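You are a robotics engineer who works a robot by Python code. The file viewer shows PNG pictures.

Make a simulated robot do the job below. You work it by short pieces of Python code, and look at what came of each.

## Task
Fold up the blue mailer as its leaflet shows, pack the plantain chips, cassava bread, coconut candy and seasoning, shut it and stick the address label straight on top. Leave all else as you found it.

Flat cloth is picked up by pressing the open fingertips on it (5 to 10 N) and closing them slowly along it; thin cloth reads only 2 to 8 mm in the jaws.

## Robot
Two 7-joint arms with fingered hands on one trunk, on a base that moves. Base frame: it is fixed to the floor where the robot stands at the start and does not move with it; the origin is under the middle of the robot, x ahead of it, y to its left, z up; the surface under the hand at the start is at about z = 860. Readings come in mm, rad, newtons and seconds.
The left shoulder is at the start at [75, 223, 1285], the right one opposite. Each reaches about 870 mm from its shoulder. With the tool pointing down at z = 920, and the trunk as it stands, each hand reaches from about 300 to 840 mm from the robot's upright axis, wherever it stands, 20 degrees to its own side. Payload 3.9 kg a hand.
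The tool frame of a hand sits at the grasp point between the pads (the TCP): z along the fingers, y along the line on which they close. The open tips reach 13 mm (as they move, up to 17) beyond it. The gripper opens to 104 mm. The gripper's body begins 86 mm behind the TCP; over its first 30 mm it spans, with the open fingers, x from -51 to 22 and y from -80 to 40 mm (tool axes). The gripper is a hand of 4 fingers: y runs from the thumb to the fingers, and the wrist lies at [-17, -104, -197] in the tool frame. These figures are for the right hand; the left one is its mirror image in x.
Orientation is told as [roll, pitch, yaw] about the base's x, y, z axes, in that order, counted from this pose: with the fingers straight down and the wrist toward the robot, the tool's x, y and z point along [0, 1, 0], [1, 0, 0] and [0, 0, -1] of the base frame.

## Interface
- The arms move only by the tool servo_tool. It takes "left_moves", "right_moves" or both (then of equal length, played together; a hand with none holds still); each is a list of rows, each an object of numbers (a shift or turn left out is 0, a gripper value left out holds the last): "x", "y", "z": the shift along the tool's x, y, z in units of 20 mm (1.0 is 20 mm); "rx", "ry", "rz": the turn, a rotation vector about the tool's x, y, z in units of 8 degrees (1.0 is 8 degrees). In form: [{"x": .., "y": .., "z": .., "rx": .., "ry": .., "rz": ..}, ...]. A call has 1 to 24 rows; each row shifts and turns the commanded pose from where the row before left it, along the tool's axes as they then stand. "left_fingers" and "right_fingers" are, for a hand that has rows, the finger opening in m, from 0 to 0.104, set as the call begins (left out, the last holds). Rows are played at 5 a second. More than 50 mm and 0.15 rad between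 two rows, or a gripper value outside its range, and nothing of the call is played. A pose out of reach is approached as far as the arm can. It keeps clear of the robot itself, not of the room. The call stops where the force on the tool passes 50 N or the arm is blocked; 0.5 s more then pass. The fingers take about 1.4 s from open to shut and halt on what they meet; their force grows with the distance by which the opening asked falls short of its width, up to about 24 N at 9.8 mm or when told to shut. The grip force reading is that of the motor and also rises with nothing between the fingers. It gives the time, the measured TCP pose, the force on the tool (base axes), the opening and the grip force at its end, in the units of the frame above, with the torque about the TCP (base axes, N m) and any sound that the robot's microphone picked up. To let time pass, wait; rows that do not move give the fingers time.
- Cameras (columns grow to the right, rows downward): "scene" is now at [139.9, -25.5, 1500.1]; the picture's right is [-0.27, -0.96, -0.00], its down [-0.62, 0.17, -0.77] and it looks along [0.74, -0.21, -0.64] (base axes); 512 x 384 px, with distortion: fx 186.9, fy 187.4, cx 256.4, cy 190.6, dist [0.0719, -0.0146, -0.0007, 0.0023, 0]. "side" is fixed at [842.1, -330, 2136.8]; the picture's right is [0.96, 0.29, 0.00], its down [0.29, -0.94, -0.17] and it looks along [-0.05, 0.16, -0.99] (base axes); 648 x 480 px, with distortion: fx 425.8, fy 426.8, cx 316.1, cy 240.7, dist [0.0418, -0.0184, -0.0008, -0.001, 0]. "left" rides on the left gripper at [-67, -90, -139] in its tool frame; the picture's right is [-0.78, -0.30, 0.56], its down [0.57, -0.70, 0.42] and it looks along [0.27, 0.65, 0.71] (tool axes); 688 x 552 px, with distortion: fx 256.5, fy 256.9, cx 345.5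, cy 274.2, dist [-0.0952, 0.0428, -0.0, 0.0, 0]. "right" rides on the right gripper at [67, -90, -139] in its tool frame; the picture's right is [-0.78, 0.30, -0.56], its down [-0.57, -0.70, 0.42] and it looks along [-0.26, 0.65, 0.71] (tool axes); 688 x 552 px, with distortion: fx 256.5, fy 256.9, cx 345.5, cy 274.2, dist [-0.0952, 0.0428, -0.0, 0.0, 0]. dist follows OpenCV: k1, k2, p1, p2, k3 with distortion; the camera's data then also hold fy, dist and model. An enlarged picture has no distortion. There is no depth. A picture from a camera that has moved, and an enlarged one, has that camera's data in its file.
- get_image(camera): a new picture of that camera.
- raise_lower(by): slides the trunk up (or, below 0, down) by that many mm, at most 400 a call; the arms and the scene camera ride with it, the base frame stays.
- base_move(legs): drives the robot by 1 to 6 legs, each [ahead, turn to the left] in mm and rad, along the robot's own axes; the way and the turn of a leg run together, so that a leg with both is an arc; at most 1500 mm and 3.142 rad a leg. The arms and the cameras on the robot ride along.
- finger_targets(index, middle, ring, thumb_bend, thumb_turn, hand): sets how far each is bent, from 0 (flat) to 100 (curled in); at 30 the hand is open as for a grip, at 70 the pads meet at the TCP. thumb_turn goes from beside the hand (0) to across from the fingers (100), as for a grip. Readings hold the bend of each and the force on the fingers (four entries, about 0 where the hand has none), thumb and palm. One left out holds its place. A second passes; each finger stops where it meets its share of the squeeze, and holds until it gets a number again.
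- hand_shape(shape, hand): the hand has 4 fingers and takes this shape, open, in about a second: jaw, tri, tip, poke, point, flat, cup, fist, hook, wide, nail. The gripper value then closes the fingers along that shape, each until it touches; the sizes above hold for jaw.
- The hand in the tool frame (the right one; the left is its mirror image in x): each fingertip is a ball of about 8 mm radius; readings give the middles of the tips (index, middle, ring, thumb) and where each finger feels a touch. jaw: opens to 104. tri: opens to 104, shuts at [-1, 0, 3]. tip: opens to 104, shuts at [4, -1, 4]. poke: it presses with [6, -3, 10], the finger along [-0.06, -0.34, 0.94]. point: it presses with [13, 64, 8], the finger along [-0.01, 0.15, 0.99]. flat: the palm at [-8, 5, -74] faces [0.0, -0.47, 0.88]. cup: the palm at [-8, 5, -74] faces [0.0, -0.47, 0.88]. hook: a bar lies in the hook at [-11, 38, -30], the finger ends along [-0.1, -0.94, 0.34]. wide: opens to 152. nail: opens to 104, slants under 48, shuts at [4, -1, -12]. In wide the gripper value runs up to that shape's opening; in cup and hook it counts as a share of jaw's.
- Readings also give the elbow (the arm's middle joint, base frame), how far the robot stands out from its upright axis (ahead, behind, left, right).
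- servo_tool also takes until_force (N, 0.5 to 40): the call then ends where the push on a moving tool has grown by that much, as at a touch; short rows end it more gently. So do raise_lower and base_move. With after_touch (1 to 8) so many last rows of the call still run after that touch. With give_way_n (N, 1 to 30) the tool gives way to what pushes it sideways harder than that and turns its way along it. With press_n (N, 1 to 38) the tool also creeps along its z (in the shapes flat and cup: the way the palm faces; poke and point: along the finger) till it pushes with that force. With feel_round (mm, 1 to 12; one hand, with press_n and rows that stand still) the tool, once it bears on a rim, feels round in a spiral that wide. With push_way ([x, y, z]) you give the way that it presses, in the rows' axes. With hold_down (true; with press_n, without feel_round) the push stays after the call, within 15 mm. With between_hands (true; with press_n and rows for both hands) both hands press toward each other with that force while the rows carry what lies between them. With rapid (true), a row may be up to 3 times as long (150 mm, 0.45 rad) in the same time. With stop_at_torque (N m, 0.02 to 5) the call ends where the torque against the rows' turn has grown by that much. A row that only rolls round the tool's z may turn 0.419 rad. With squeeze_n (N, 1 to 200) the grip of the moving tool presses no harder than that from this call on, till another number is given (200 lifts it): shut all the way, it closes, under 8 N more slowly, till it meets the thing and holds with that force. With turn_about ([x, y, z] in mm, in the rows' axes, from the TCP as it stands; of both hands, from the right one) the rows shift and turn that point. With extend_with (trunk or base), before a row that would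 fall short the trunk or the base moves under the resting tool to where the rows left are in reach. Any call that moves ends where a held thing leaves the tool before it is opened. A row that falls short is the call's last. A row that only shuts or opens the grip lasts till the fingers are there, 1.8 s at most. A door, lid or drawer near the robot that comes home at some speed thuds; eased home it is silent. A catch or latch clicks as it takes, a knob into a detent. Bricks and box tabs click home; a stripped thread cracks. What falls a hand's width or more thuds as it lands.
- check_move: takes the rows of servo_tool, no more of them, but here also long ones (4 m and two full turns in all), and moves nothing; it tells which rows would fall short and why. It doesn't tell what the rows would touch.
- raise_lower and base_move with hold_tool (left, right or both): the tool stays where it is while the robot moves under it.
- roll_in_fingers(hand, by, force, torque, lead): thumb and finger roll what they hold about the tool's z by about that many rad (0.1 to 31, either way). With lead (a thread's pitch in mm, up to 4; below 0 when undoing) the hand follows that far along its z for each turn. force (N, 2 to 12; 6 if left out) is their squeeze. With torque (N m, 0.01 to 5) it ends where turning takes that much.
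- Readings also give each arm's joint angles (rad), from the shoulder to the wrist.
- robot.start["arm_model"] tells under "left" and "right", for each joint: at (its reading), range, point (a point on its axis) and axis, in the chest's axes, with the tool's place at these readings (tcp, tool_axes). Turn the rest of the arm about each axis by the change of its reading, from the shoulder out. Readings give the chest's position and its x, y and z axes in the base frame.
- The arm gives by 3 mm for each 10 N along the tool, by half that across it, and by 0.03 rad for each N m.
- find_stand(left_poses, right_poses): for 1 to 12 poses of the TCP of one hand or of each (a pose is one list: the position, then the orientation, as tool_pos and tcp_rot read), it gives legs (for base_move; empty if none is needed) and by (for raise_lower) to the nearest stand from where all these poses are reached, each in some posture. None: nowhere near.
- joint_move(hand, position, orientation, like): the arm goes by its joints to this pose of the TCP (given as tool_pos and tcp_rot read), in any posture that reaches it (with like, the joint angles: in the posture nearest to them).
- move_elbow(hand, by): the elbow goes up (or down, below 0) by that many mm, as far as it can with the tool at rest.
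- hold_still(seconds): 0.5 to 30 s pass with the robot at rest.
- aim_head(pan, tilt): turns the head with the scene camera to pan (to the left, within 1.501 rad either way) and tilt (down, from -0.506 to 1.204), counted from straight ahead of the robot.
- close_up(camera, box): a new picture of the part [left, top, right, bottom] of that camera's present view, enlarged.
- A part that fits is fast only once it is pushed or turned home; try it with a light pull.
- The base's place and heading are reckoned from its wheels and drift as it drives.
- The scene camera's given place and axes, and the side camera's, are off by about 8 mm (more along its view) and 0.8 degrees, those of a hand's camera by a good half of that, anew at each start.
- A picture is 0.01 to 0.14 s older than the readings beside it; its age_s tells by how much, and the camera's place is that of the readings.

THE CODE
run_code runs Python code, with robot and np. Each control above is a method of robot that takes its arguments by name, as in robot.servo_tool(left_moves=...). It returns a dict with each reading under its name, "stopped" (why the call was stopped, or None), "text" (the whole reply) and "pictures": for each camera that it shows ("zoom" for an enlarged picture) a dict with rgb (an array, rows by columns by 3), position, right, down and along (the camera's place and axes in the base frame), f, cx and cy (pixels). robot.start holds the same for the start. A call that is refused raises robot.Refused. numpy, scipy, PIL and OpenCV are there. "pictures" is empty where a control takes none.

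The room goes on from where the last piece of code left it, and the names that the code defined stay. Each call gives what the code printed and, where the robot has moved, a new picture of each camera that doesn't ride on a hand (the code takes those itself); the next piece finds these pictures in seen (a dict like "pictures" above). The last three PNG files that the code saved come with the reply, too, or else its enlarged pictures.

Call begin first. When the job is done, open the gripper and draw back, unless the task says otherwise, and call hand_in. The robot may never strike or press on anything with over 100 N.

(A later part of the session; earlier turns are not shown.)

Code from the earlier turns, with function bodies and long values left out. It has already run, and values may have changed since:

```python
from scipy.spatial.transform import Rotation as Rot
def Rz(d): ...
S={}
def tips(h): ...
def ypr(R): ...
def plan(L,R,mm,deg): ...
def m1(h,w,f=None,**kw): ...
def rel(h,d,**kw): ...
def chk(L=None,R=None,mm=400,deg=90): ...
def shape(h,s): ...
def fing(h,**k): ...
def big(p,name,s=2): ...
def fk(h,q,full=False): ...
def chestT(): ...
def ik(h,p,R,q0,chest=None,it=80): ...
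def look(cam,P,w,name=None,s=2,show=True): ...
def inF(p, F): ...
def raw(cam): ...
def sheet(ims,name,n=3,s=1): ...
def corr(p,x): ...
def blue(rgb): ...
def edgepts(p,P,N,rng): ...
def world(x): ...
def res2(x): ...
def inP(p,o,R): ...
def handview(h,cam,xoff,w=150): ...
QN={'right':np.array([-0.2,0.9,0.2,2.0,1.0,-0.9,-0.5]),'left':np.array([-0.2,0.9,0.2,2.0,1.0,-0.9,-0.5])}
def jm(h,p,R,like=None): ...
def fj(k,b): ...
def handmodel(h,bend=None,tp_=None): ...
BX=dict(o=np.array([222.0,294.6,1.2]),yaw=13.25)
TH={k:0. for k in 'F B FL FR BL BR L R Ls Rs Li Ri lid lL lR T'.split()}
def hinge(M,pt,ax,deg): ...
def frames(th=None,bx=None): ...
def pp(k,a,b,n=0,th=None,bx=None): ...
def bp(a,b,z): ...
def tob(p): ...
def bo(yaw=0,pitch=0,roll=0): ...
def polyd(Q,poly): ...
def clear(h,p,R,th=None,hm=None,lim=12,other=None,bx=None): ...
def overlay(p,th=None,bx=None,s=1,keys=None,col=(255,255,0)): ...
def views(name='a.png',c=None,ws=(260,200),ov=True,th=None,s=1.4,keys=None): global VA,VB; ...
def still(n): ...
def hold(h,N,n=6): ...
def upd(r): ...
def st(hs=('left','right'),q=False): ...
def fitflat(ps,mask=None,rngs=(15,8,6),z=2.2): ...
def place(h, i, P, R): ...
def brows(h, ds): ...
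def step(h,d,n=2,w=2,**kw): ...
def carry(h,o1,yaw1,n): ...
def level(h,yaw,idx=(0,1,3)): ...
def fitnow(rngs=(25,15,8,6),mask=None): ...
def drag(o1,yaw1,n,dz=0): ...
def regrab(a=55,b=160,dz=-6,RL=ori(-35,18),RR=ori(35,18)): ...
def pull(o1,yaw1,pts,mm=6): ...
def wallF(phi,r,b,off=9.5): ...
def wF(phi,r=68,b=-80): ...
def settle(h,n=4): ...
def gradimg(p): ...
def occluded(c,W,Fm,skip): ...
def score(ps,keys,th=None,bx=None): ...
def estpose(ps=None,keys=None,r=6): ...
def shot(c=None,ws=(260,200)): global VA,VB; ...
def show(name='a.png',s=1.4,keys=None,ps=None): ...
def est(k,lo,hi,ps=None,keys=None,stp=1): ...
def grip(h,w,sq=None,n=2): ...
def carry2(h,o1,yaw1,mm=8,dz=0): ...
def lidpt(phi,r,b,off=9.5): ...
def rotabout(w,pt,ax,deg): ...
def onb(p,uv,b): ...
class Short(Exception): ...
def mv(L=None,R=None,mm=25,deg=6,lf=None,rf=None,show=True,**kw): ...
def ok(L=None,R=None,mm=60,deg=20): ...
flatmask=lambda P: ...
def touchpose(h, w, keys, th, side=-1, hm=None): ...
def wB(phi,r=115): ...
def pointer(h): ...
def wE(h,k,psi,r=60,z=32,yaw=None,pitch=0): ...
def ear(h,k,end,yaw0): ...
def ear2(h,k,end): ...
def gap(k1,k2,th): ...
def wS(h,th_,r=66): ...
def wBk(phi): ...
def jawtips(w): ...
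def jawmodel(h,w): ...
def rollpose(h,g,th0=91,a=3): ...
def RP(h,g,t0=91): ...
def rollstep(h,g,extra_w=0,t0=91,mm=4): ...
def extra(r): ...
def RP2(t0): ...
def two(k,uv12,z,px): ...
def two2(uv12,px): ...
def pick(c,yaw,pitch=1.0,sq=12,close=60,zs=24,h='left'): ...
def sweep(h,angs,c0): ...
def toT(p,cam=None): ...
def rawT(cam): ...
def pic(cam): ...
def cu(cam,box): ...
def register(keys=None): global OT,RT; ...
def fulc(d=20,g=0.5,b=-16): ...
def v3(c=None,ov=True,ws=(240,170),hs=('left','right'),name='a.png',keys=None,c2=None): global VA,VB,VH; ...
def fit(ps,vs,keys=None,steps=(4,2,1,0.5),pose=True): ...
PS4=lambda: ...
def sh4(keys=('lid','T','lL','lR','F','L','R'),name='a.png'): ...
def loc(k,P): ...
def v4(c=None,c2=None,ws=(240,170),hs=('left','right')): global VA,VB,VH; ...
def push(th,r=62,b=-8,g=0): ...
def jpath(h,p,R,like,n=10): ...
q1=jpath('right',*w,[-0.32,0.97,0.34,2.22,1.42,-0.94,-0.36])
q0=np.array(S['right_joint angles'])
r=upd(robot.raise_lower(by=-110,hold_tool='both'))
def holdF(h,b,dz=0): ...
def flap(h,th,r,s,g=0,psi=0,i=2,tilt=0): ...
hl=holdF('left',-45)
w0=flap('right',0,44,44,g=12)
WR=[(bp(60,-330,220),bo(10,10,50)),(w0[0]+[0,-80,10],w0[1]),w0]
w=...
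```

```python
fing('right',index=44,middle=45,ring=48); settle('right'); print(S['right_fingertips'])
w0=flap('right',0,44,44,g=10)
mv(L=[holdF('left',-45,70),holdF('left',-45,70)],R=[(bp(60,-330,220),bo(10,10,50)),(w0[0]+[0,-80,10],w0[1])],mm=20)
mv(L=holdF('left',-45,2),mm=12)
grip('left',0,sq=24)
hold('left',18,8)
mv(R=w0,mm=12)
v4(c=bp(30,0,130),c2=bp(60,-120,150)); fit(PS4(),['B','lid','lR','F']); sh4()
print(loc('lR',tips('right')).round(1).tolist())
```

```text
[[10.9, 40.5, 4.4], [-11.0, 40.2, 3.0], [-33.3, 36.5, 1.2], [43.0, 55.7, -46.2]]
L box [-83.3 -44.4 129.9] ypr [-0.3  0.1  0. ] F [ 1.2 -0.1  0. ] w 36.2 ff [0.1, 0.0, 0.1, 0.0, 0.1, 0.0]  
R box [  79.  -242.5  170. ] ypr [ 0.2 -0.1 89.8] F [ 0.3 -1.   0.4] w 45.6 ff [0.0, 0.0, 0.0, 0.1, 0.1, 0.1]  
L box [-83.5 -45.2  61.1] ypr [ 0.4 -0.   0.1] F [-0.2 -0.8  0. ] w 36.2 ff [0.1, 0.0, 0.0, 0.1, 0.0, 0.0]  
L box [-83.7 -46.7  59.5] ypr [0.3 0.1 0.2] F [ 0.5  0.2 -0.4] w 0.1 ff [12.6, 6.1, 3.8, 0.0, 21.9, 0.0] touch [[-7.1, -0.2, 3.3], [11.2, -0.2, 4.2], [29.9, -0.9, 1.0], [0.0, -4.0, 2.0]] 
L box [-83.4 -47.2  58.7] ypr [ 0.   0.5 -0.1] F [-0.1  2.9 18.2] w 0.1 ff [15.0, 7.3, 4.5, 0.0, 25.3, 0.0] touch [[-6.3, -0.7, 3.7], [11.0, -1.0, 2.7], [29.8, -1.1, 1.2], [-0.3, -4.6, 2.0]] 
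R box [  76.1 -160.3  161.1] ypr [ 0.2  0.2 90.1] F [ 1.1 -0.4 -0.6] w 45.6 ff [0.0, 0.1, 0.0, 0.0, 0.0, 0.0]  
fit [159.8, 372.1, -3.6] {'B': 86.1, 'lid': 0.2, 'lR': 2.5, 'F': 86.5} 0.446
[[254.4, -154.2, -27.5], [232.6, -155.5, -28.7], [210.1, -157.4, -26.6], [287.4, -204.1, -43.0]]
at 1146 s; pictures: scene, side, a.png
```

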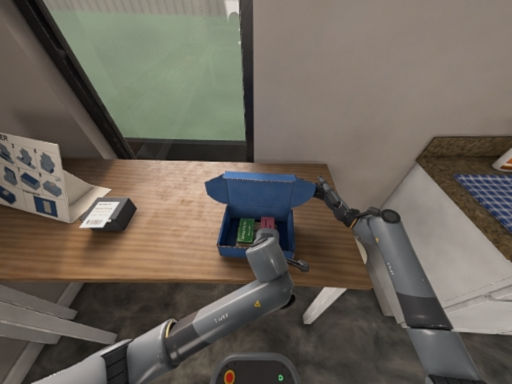

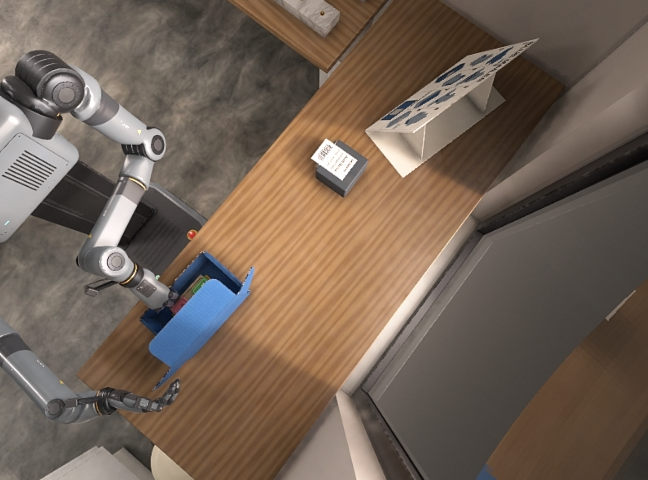

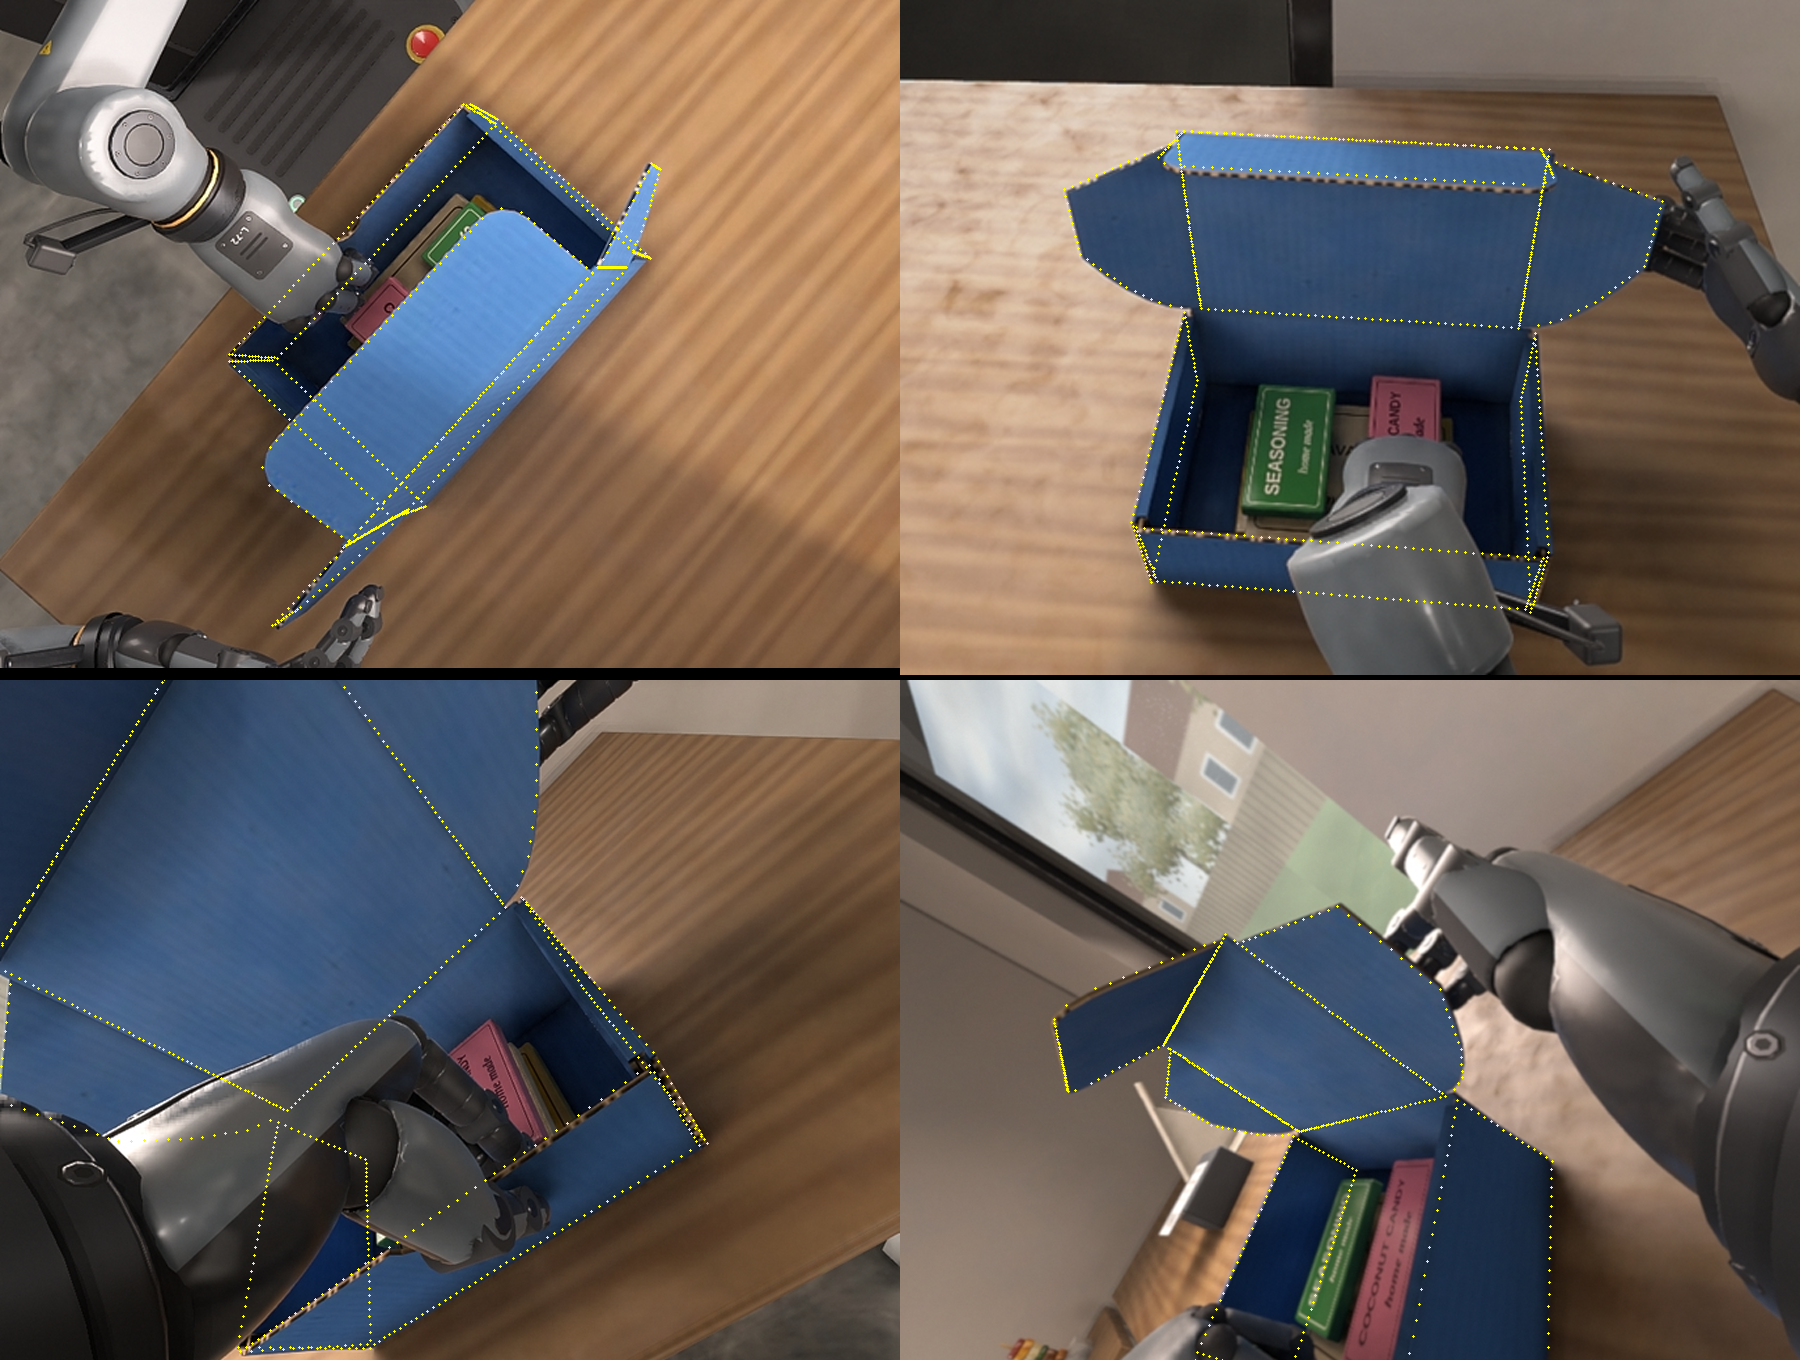

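```python
TH['lR']=1
for t0,t1 in ((0,25),(25,50)):
    mv(R=[flap('right',x,45,43) for x in np.linspace(t0,t1,4)[(0 if t0==0 else 1):]],mm=5)
TH['lR']=30; TH['lid']=10; TH['B']=88
v4(c=bp(30,0,130),c2=bp(60,-120,150)); est('lid',0,30,PS4(),keys=['lid','T','lL']); est('lR',0,60,PS4()); fit(PS4(),['B','lid','lR','T']); sh4()
print(loc('lR',tips('right')).round(1).tolist()); st(['left'])
```

```text
R box [  44.5 -160.4  160.1] ypr [-0.1 -0.2 89.8] F [ 1.4 -0.6  0. ] w 45.6 ff [0.1, 0.1, 1.8, 0.1, 0.0, 0.1] touch [None, None, [-33.3, 30.6, 2.9], None] 
R box [  25.9 -154.6  162.4] ypr [-0.4 -0.2 89.8] F [ 2.5 -0.4 -0.6] w 45.6 ff [0.0, 1.1, 1.6, 0.0, 0.0, 0.0] touch [None, [-12.7, 34.6, 6.0], [-34.4, 36.6, 0.7], None] 
lid [(12.0, 0.332), (0.0, 0.154), (28.0, 0.139)] med 0.147
lR [(31.0, 0.37), (39.0, 0.272), (20.0, 0.26)] med 0.184
fit [159.3, 371.6, -3.8] {'B': 91.8, 'lid': 6.6, 'lR': 27.5, 'T': 66.0} 0.401
[[254.2, -145.0, -17.7], [232.1, -147.1, -15.4], [210.9, -152.9, -16.2], [283.9, -180.8, -58.5]]
L box [-81.6 -47.2  58.3] ypr [ 0.4  0.4 -0.1] F [-0.7  4.2 18.6] w 0.1 ff [14.5, 6.8, 3.9, 0.0, 25.4, 0.0] touch [[-6.2, -3.0, 3.5], [10.9, -2.4, 3.4], [30.3, -2.2, 1.5], [0.1, -4.8, 2.3]]
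at 1150 s; pictures: scene, side, a.png
```

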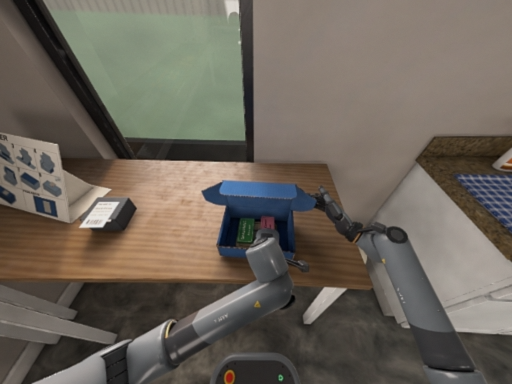

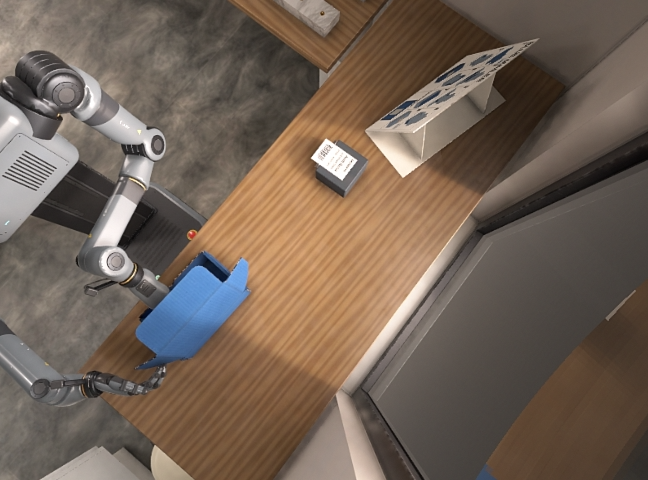

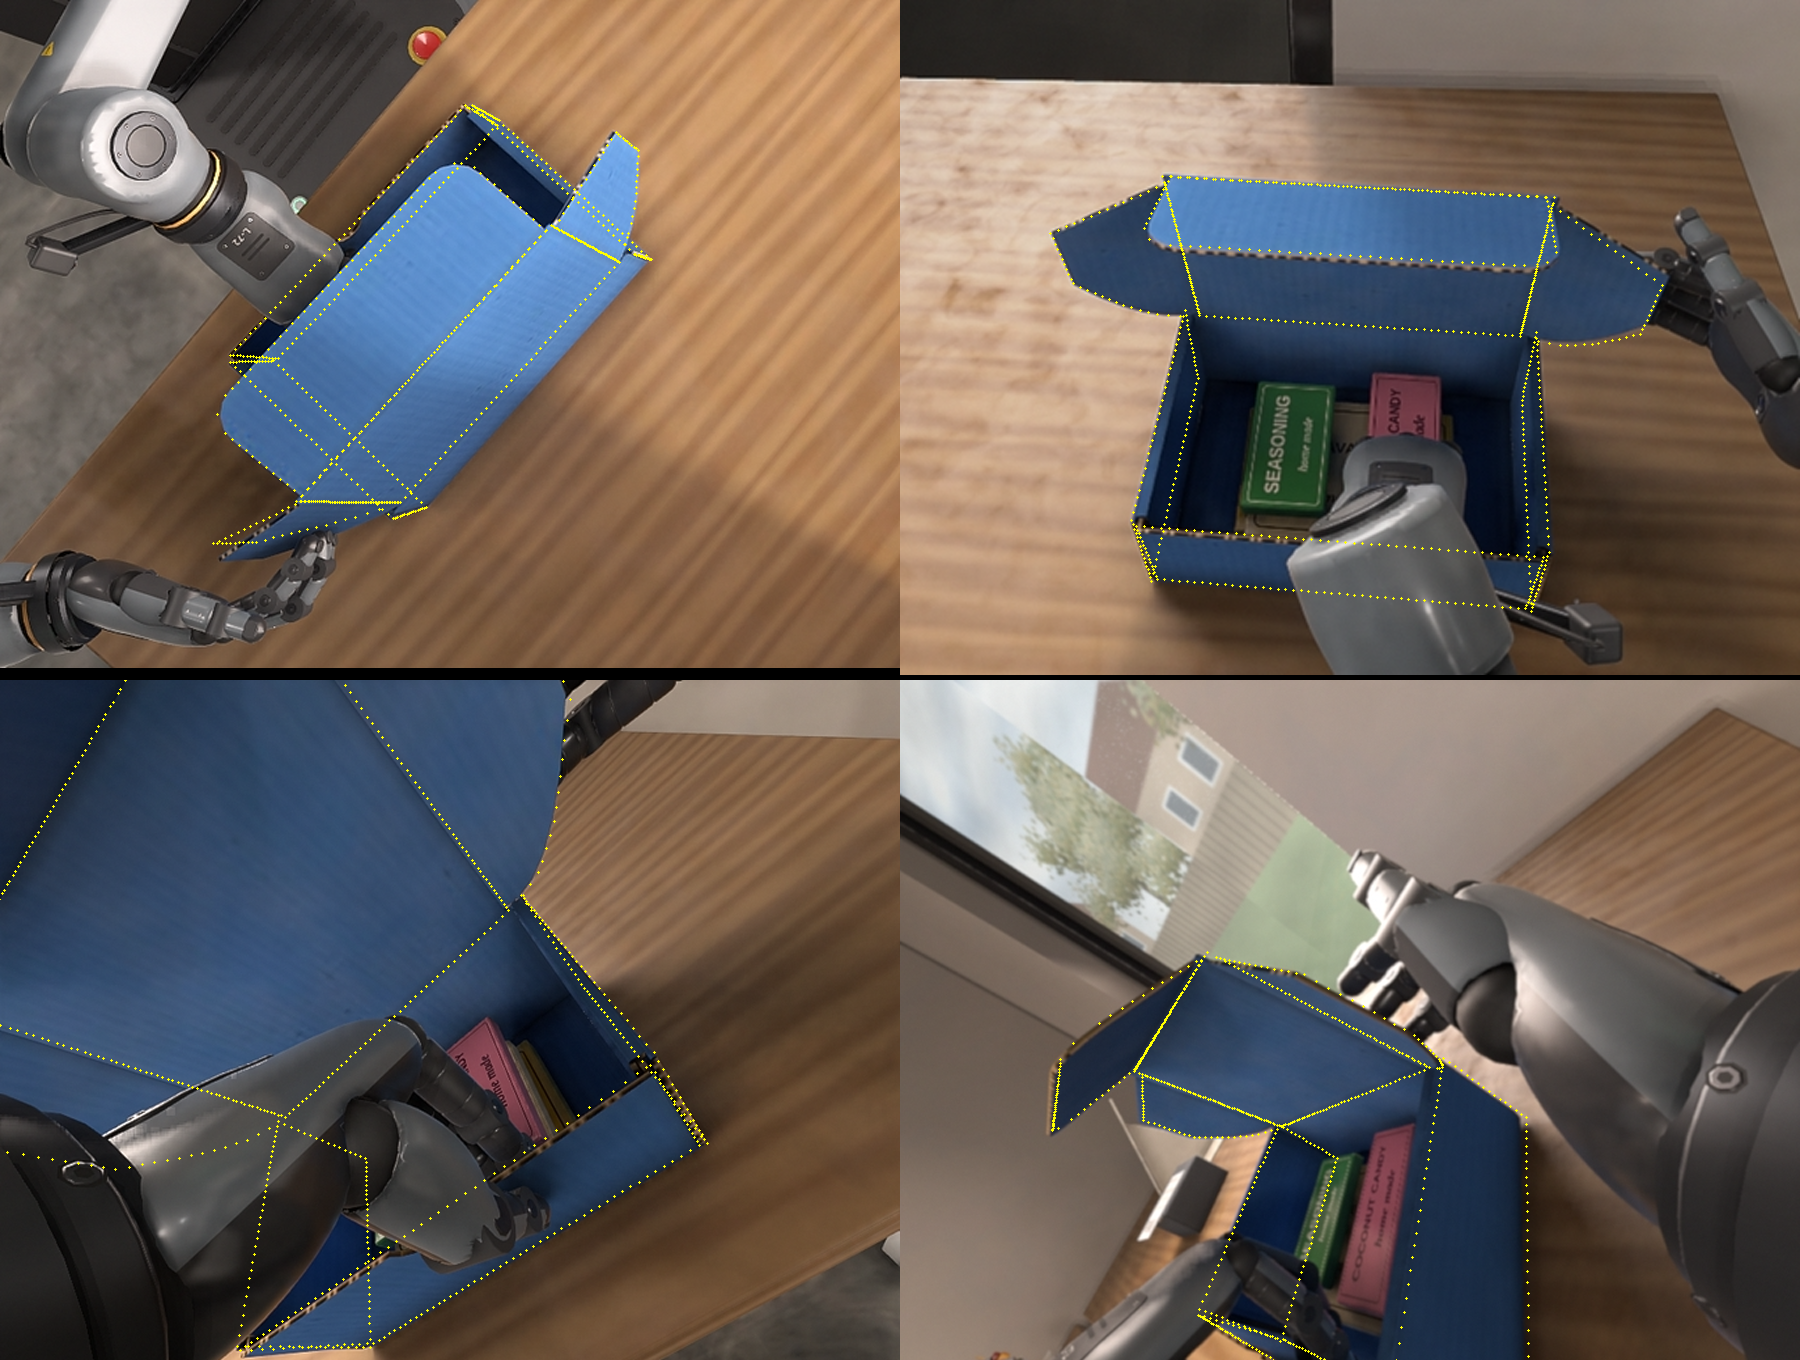

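```python
est('lR',5,45,[VA,VH['right']]); est('lR',5,45,[VA]);
mv(R=[flap('right',x,r_,s_) for x,r_,s_ in ((28,42,45),(40,47,47),(52,50,50),(64,53,54),(76,55,58))],mm=5)
TH['lR']=70
v4(c=bp(30,0,130),c2=bp(60,-120,150)); est('lid',-5,30,PS4(),keys=['lid','T','lL']); est('lR',40,100,PS4()); fit(PS4(),['B','lid','lR','T']); sh4()
print(loc('lR',tips('right')).round(1).tolist()); st(['left'])
```

```text
lR [(28.0, 0.428), (17.0, 0.341), (36.0, 0.3)] med 0.272
lR [(18.0, 0.556), (5.0, 0.338), (45.0, 0.287)] med 0.34
R box [ -23.6 -134.5  168.5] ypr [ 0.1 -0.  90.5] F [-0.1 -1.4 -0.3] w 45.5 ff [0.0, 2.0, 0.0, 0.1, 0.0, 0.1] touch [None, [-15.9, 45.5, 13.9], None, None] 
lid [(4.0, 0.448), (20.0, 0.132)] med 0.133
lR [(84.0, 0.49), (91.0, 0.373), (100.0, 0.338)] med 0.299
fit [159.3, 371.6, -3.9] {'B': 90.8, 'lid': 5.1, 'lR': 84.0, 'T': 68.0} 0.438
[[265.7, -168.8, -9.9], [243.4, -166.5, -9.5], [222.9, -178.4, -12.8], [295.7, -155.6, -62.4]]
L box [-80.8 -47.5  58.3] ypr [ 0.6  0.4 -0.1] F [ 0.6  2.3 17.9] w 0.1 ff [15.2, 7.3, 4.2, 0.0, 24.7, 0.0] touch [[-6.7, -2.5, 3.4], [11.1, -2.0, 3.6], [30.1, -2.1, -0.6], [-0.2, -5.2, 1.4]]
at 1154 s; pictures: scene, side, a.png
```

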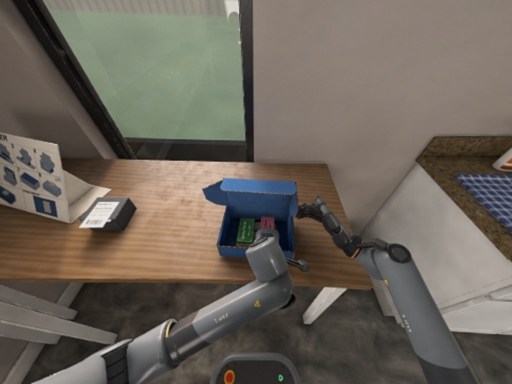

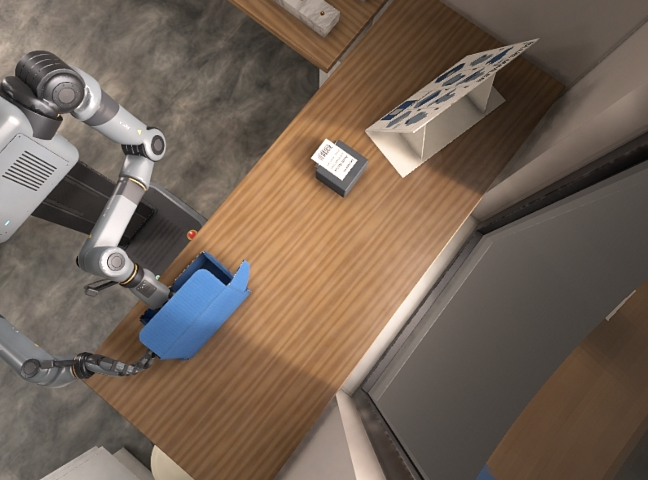

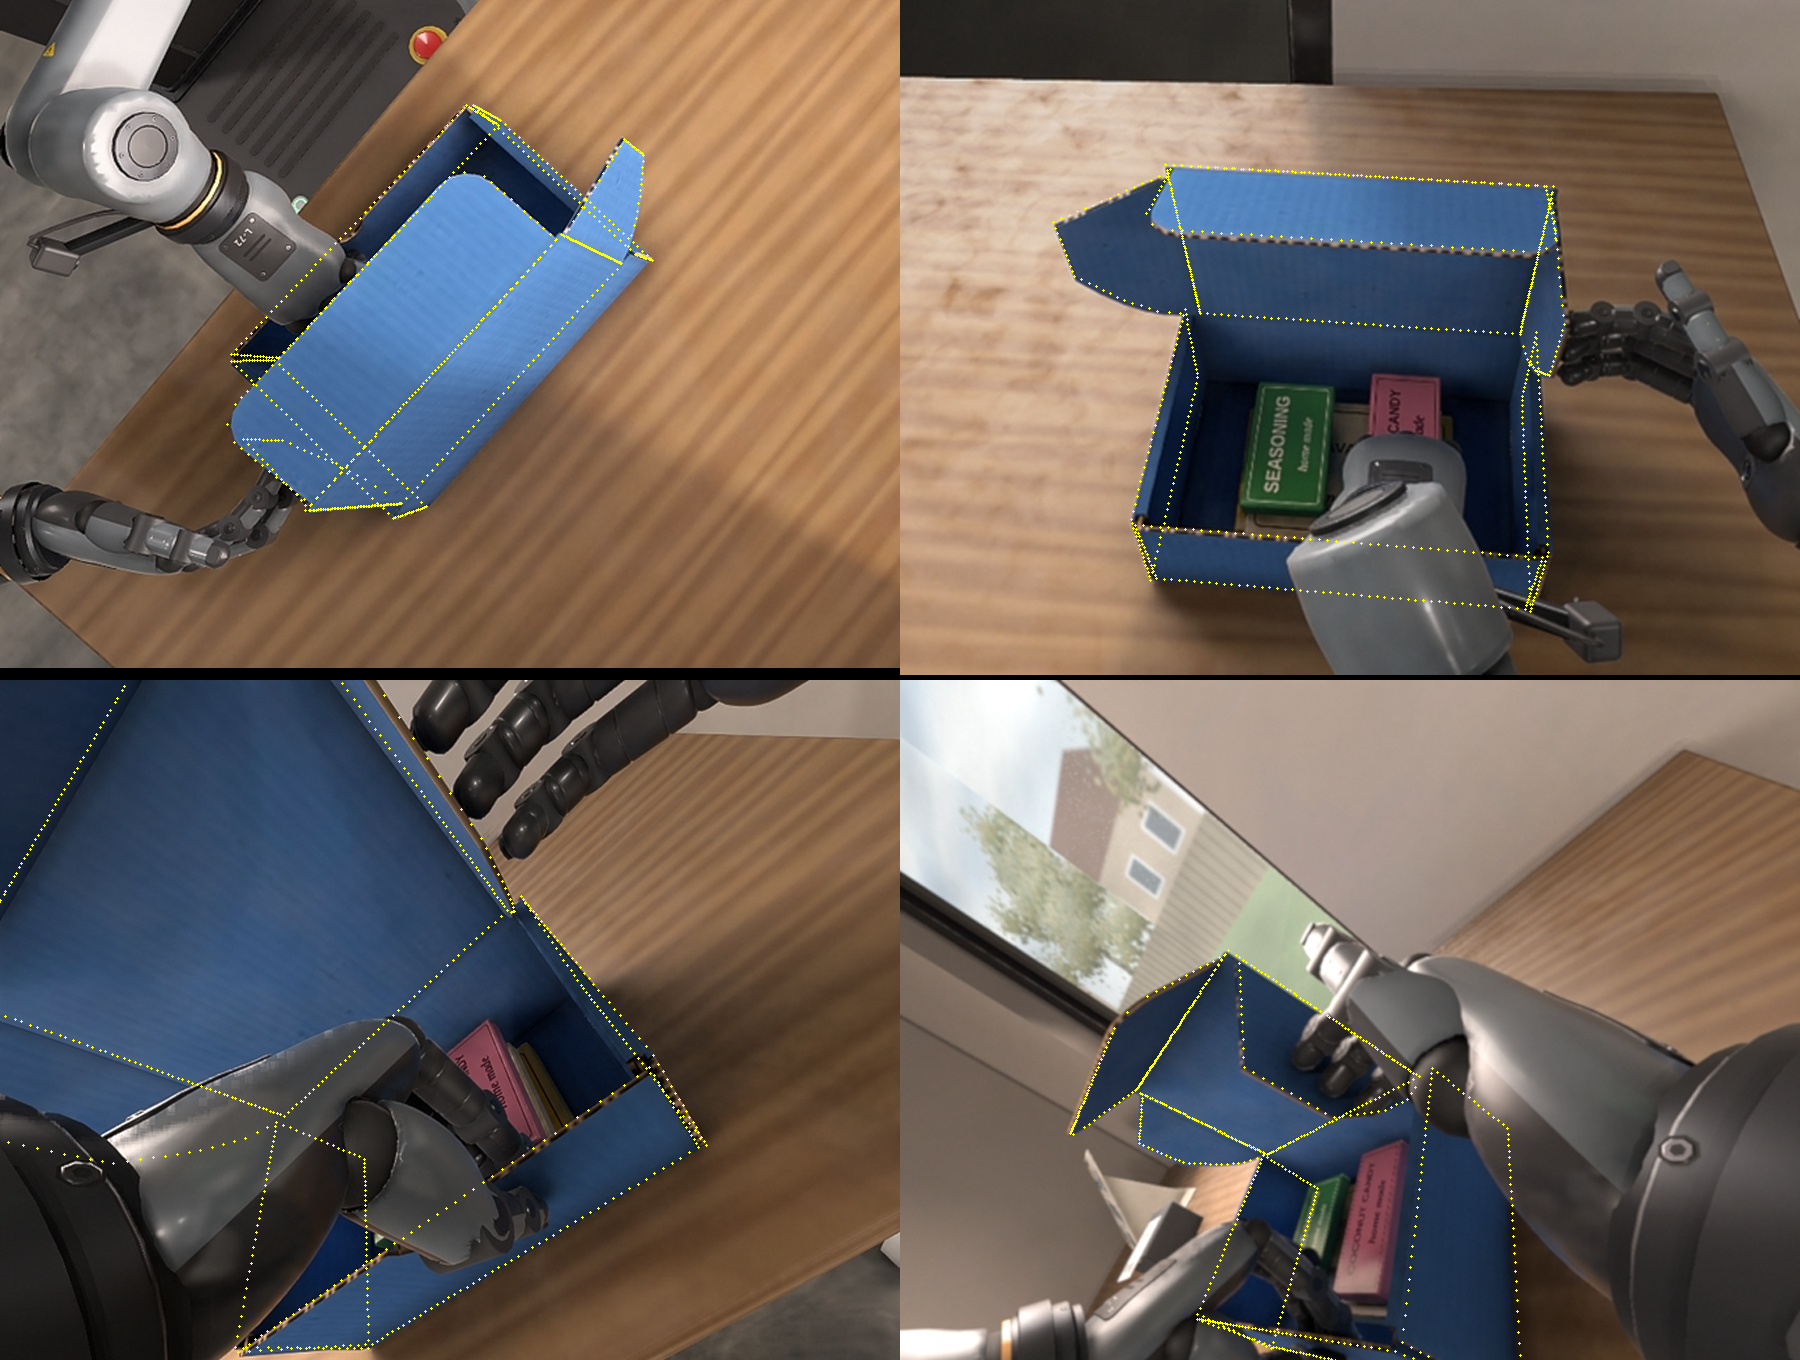

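```python
def flap2(h,th,r=54,s=78,n=10.5): 
    sg=-1 if h=='right' else 1; k='lR' if h=='right' else 'lL'
    return place(h,1,pp(k,165+s,sg*(114.5+r),-n,th={k:th}),bo(0,0,-sg*90))
mv(R=[flap2('right',x) for x in (92,102,112)],mm=5); TH['lR']=112
v4(c=bp(30,0,130),c2=bp(60,-100,150)); est('lid',-5,30,PS4(),keys=['lid','T','lL']); est('lR',95,135,PS4()); fit(PS4(),['B','lid','lR','T'])
print(loc('lR',tips('right')).round(1).tolist())
mv(R=[flap2('right',x,n=9.5) for x in (116,120)],mm=5); TH['lR']=120
v4(c=bp(30,0,130),c2=bp(60,-100,150)); est('lR',105,135,PS4()); fit(PS4(),['B','lid','lR','T']); sh4()
print(loc('lR',tips('right')).round(1).tolist())
mv(R=[flap2('right',x) for x in (105,90,72)],mm=6); TH['lR']=86
v4(c=bp(30,0,130),c2=bp(60,-100,150)); est('lR',70,105,PS4()); fit(PS4(),['B','lid','lR','T']); sh4(name='b.png')
```

```text
R box [ -27.3 -109.5  167.1] ypr [ 0.2  0.2 89.8] F [ 0.8 -1.1  0.1] w 45.4 ff [0.0, 1.5, 0.0, 0.0, 0.1, 0.0] touch [None, [-7.7, 40.6, 15.0], None, None] 
lid [(2.0, 0.496), (17.0, 0.159)] med 0.152
lR [(109.0, 0.4), (97.0, 0.264), (124.0, 0.26)] med 0.26
fit [159.3, 371.6, -3.6] {'B': 90.4, 'lid': 2.5, 'lR': 109.0, 'T': 68.0} 0.429
[[261.8, -177.6, -11.6], [239.0, -179.6, -10.7], [218.8, -181.7, -16.8], [293.3, -145.4, -54.0]]
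R box [ -14.1 -100.9  171.3] ypr [-0.1  0.1 89.8] F [-1.6 -0.5 -0.8] w 45.4 ff [0.1, 1.6, 0.0, 0.0, 0.1, 0.0] touch [None, [-14.9, 38.0, 15.0], None, None] 
lR [(116.0, 0.265), (105.0, 0.166), (135.0, 0.156)] med 0.183
fit [159.3, 371.6, -3.6] {'B': 90.5, 'lid': -3.3, 'lR': 116.0, 'T': 68.0} 0.434
[[259.9, -175.4, -9.7], [238.3, -177.4, -8.5], [216.5, -175.0, -13.4], [292.8, -141.1, -49.2]]
R box [  -1.8 -146.9  175.6] ypr [ 0.  -0.4 90.4] F [-0.7 -0.9 -0.7] w 45.4 ff [0.0, 0.0, 0.0, 0.1, 0.0, 0.1]  
lR [(79.0, 0.364), (91.0, 0.283), (98.0, 0.263)] med 0.269
fit [159.3, 371.6, -3.6] {'B': 90.1, 'lid': -0.5, 'lR': 77.5, 'T': 67.8} 0.465
at 1159 s; pictures: scene, side, a.png, b.png
```

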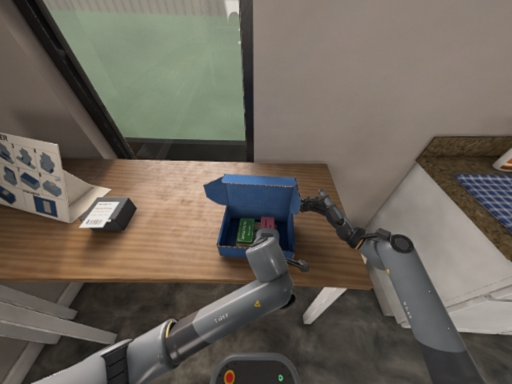

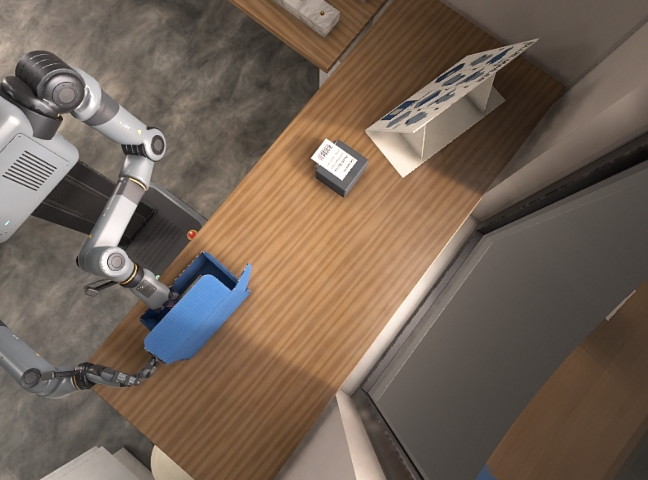

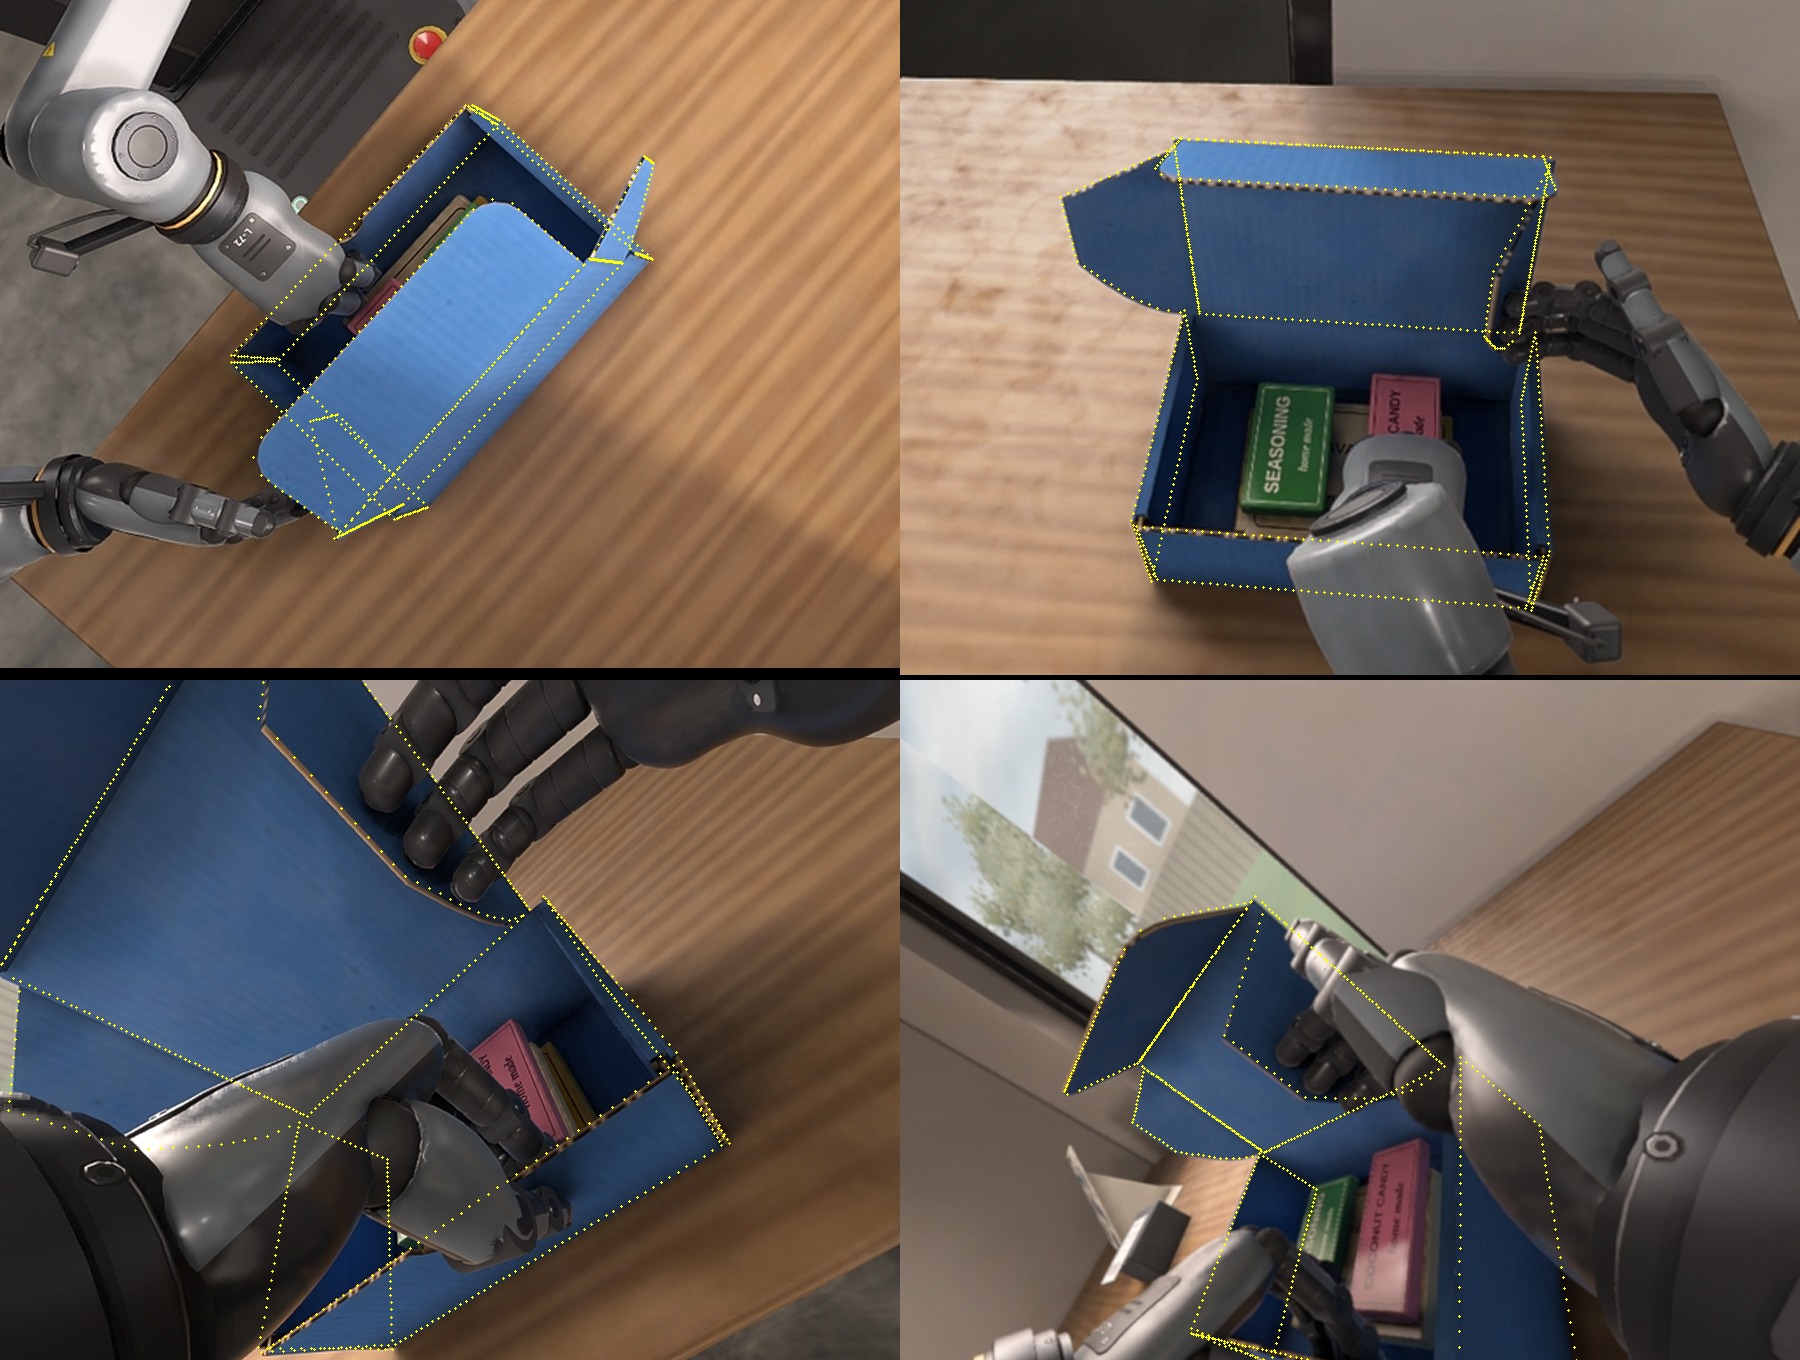

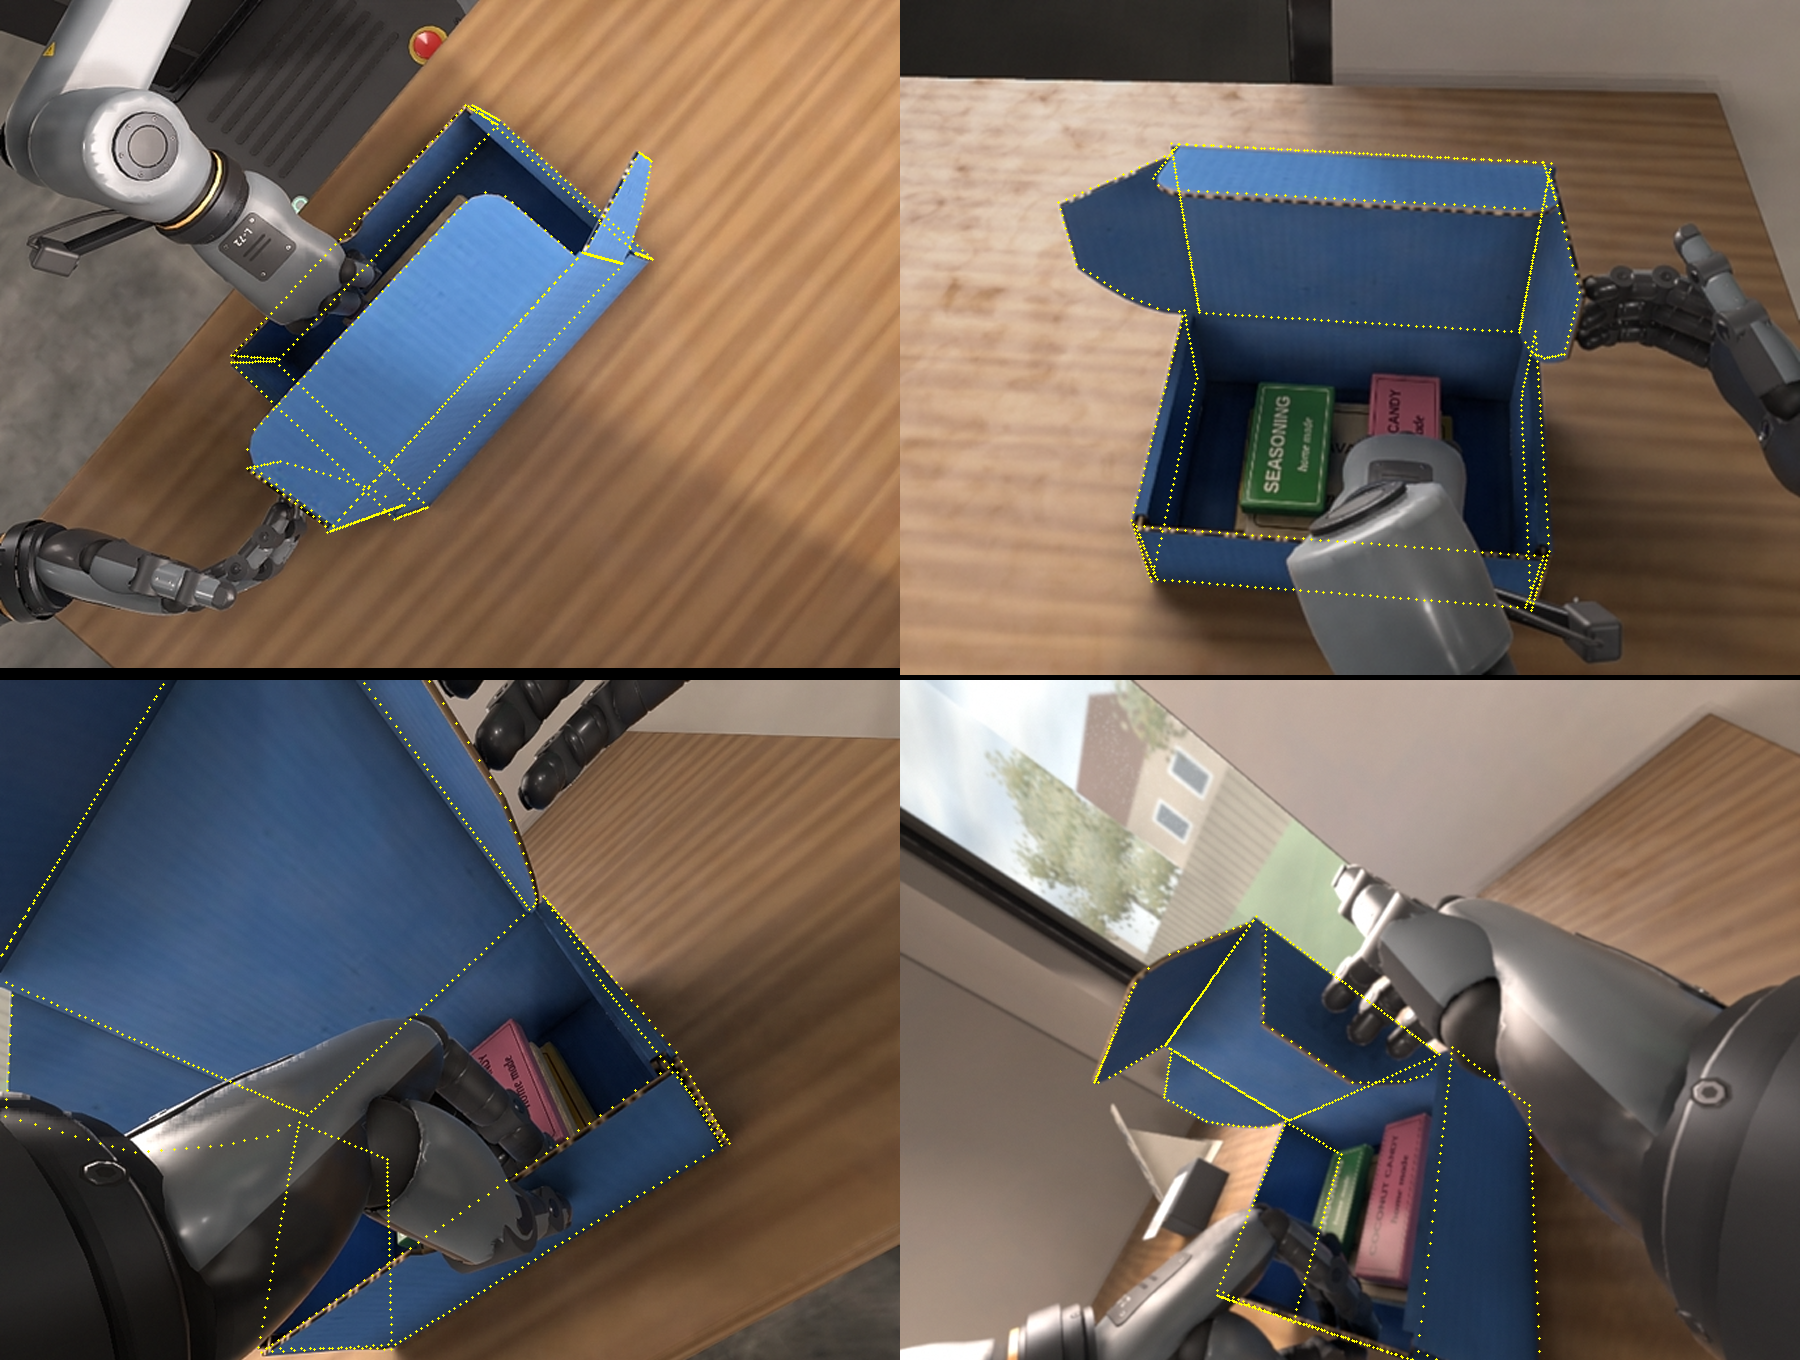

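```python
TH['lid']=-3; 
mv(R=[flap2('right',x,r=57,n=9) for x in (85,100,112,122,128)],mm=5); TH['lR']=126
v4(c=bp(30,0,130),c2=bp(60,-100,150)); est('lR',112,140,PS4()); fit(PS4(),['B','lid','lR','T'])
print(loc('lR',tips('right')).round(1).tolist())
mv(R=[flap2('right',x) for x in (112,95,72)],mm=6); TH['lR']=87
v4(c=bp(30,0,130),c2=bp(60,-100,150)); est('lR',70,105,PS4()); fit(PS4(),['B','lid','lR','T']); sh4(name='b.png')
```

```text
R box [ -0.1 -96.3 176.8] ypr [-0.1  0.2 90. ] F [-0.8 -2.6  0.5] w 44.8 ff [2.3, 0.0, 0.0, 0.1, 0.0, 0.0] touch [[6.3, 45.7, 11.1], None, None, None] 
lR [(129.0, 0.293), (124.0, 0.275), (117.0, 0.261)] med 0.254
fit [159.3, 371.6, -3.6] {'B': 90.4, 'lid': -2.1, 'lR': 128.5, 'T': 67.5} 0.425
[[267.3, -159.7, -9.5], [244.9, -167.8, -10.3], [223.6, -162.1, -13.4], [299.4, -120.1, -40.4]]
R box [   0.4 -146.3  174.4] ypr [ 0.   0.1 89.8] F [-0.6 -0.6  1.1] w 46.0 ff [0.1, 0.1, 0.0, 0.0, 0.0, 0.0]  
lR [(88.0, 0.517), (80.0, 0.362), (72.0, 0.343)] med 0.382
fit [159.3, 371.6, -3.6] {'B': 90.1, 'lid': -0.9, 'lR': 88.0, 'T': 67.8} 0.469
at 1165 s; pictures: scene, side, b.png
```

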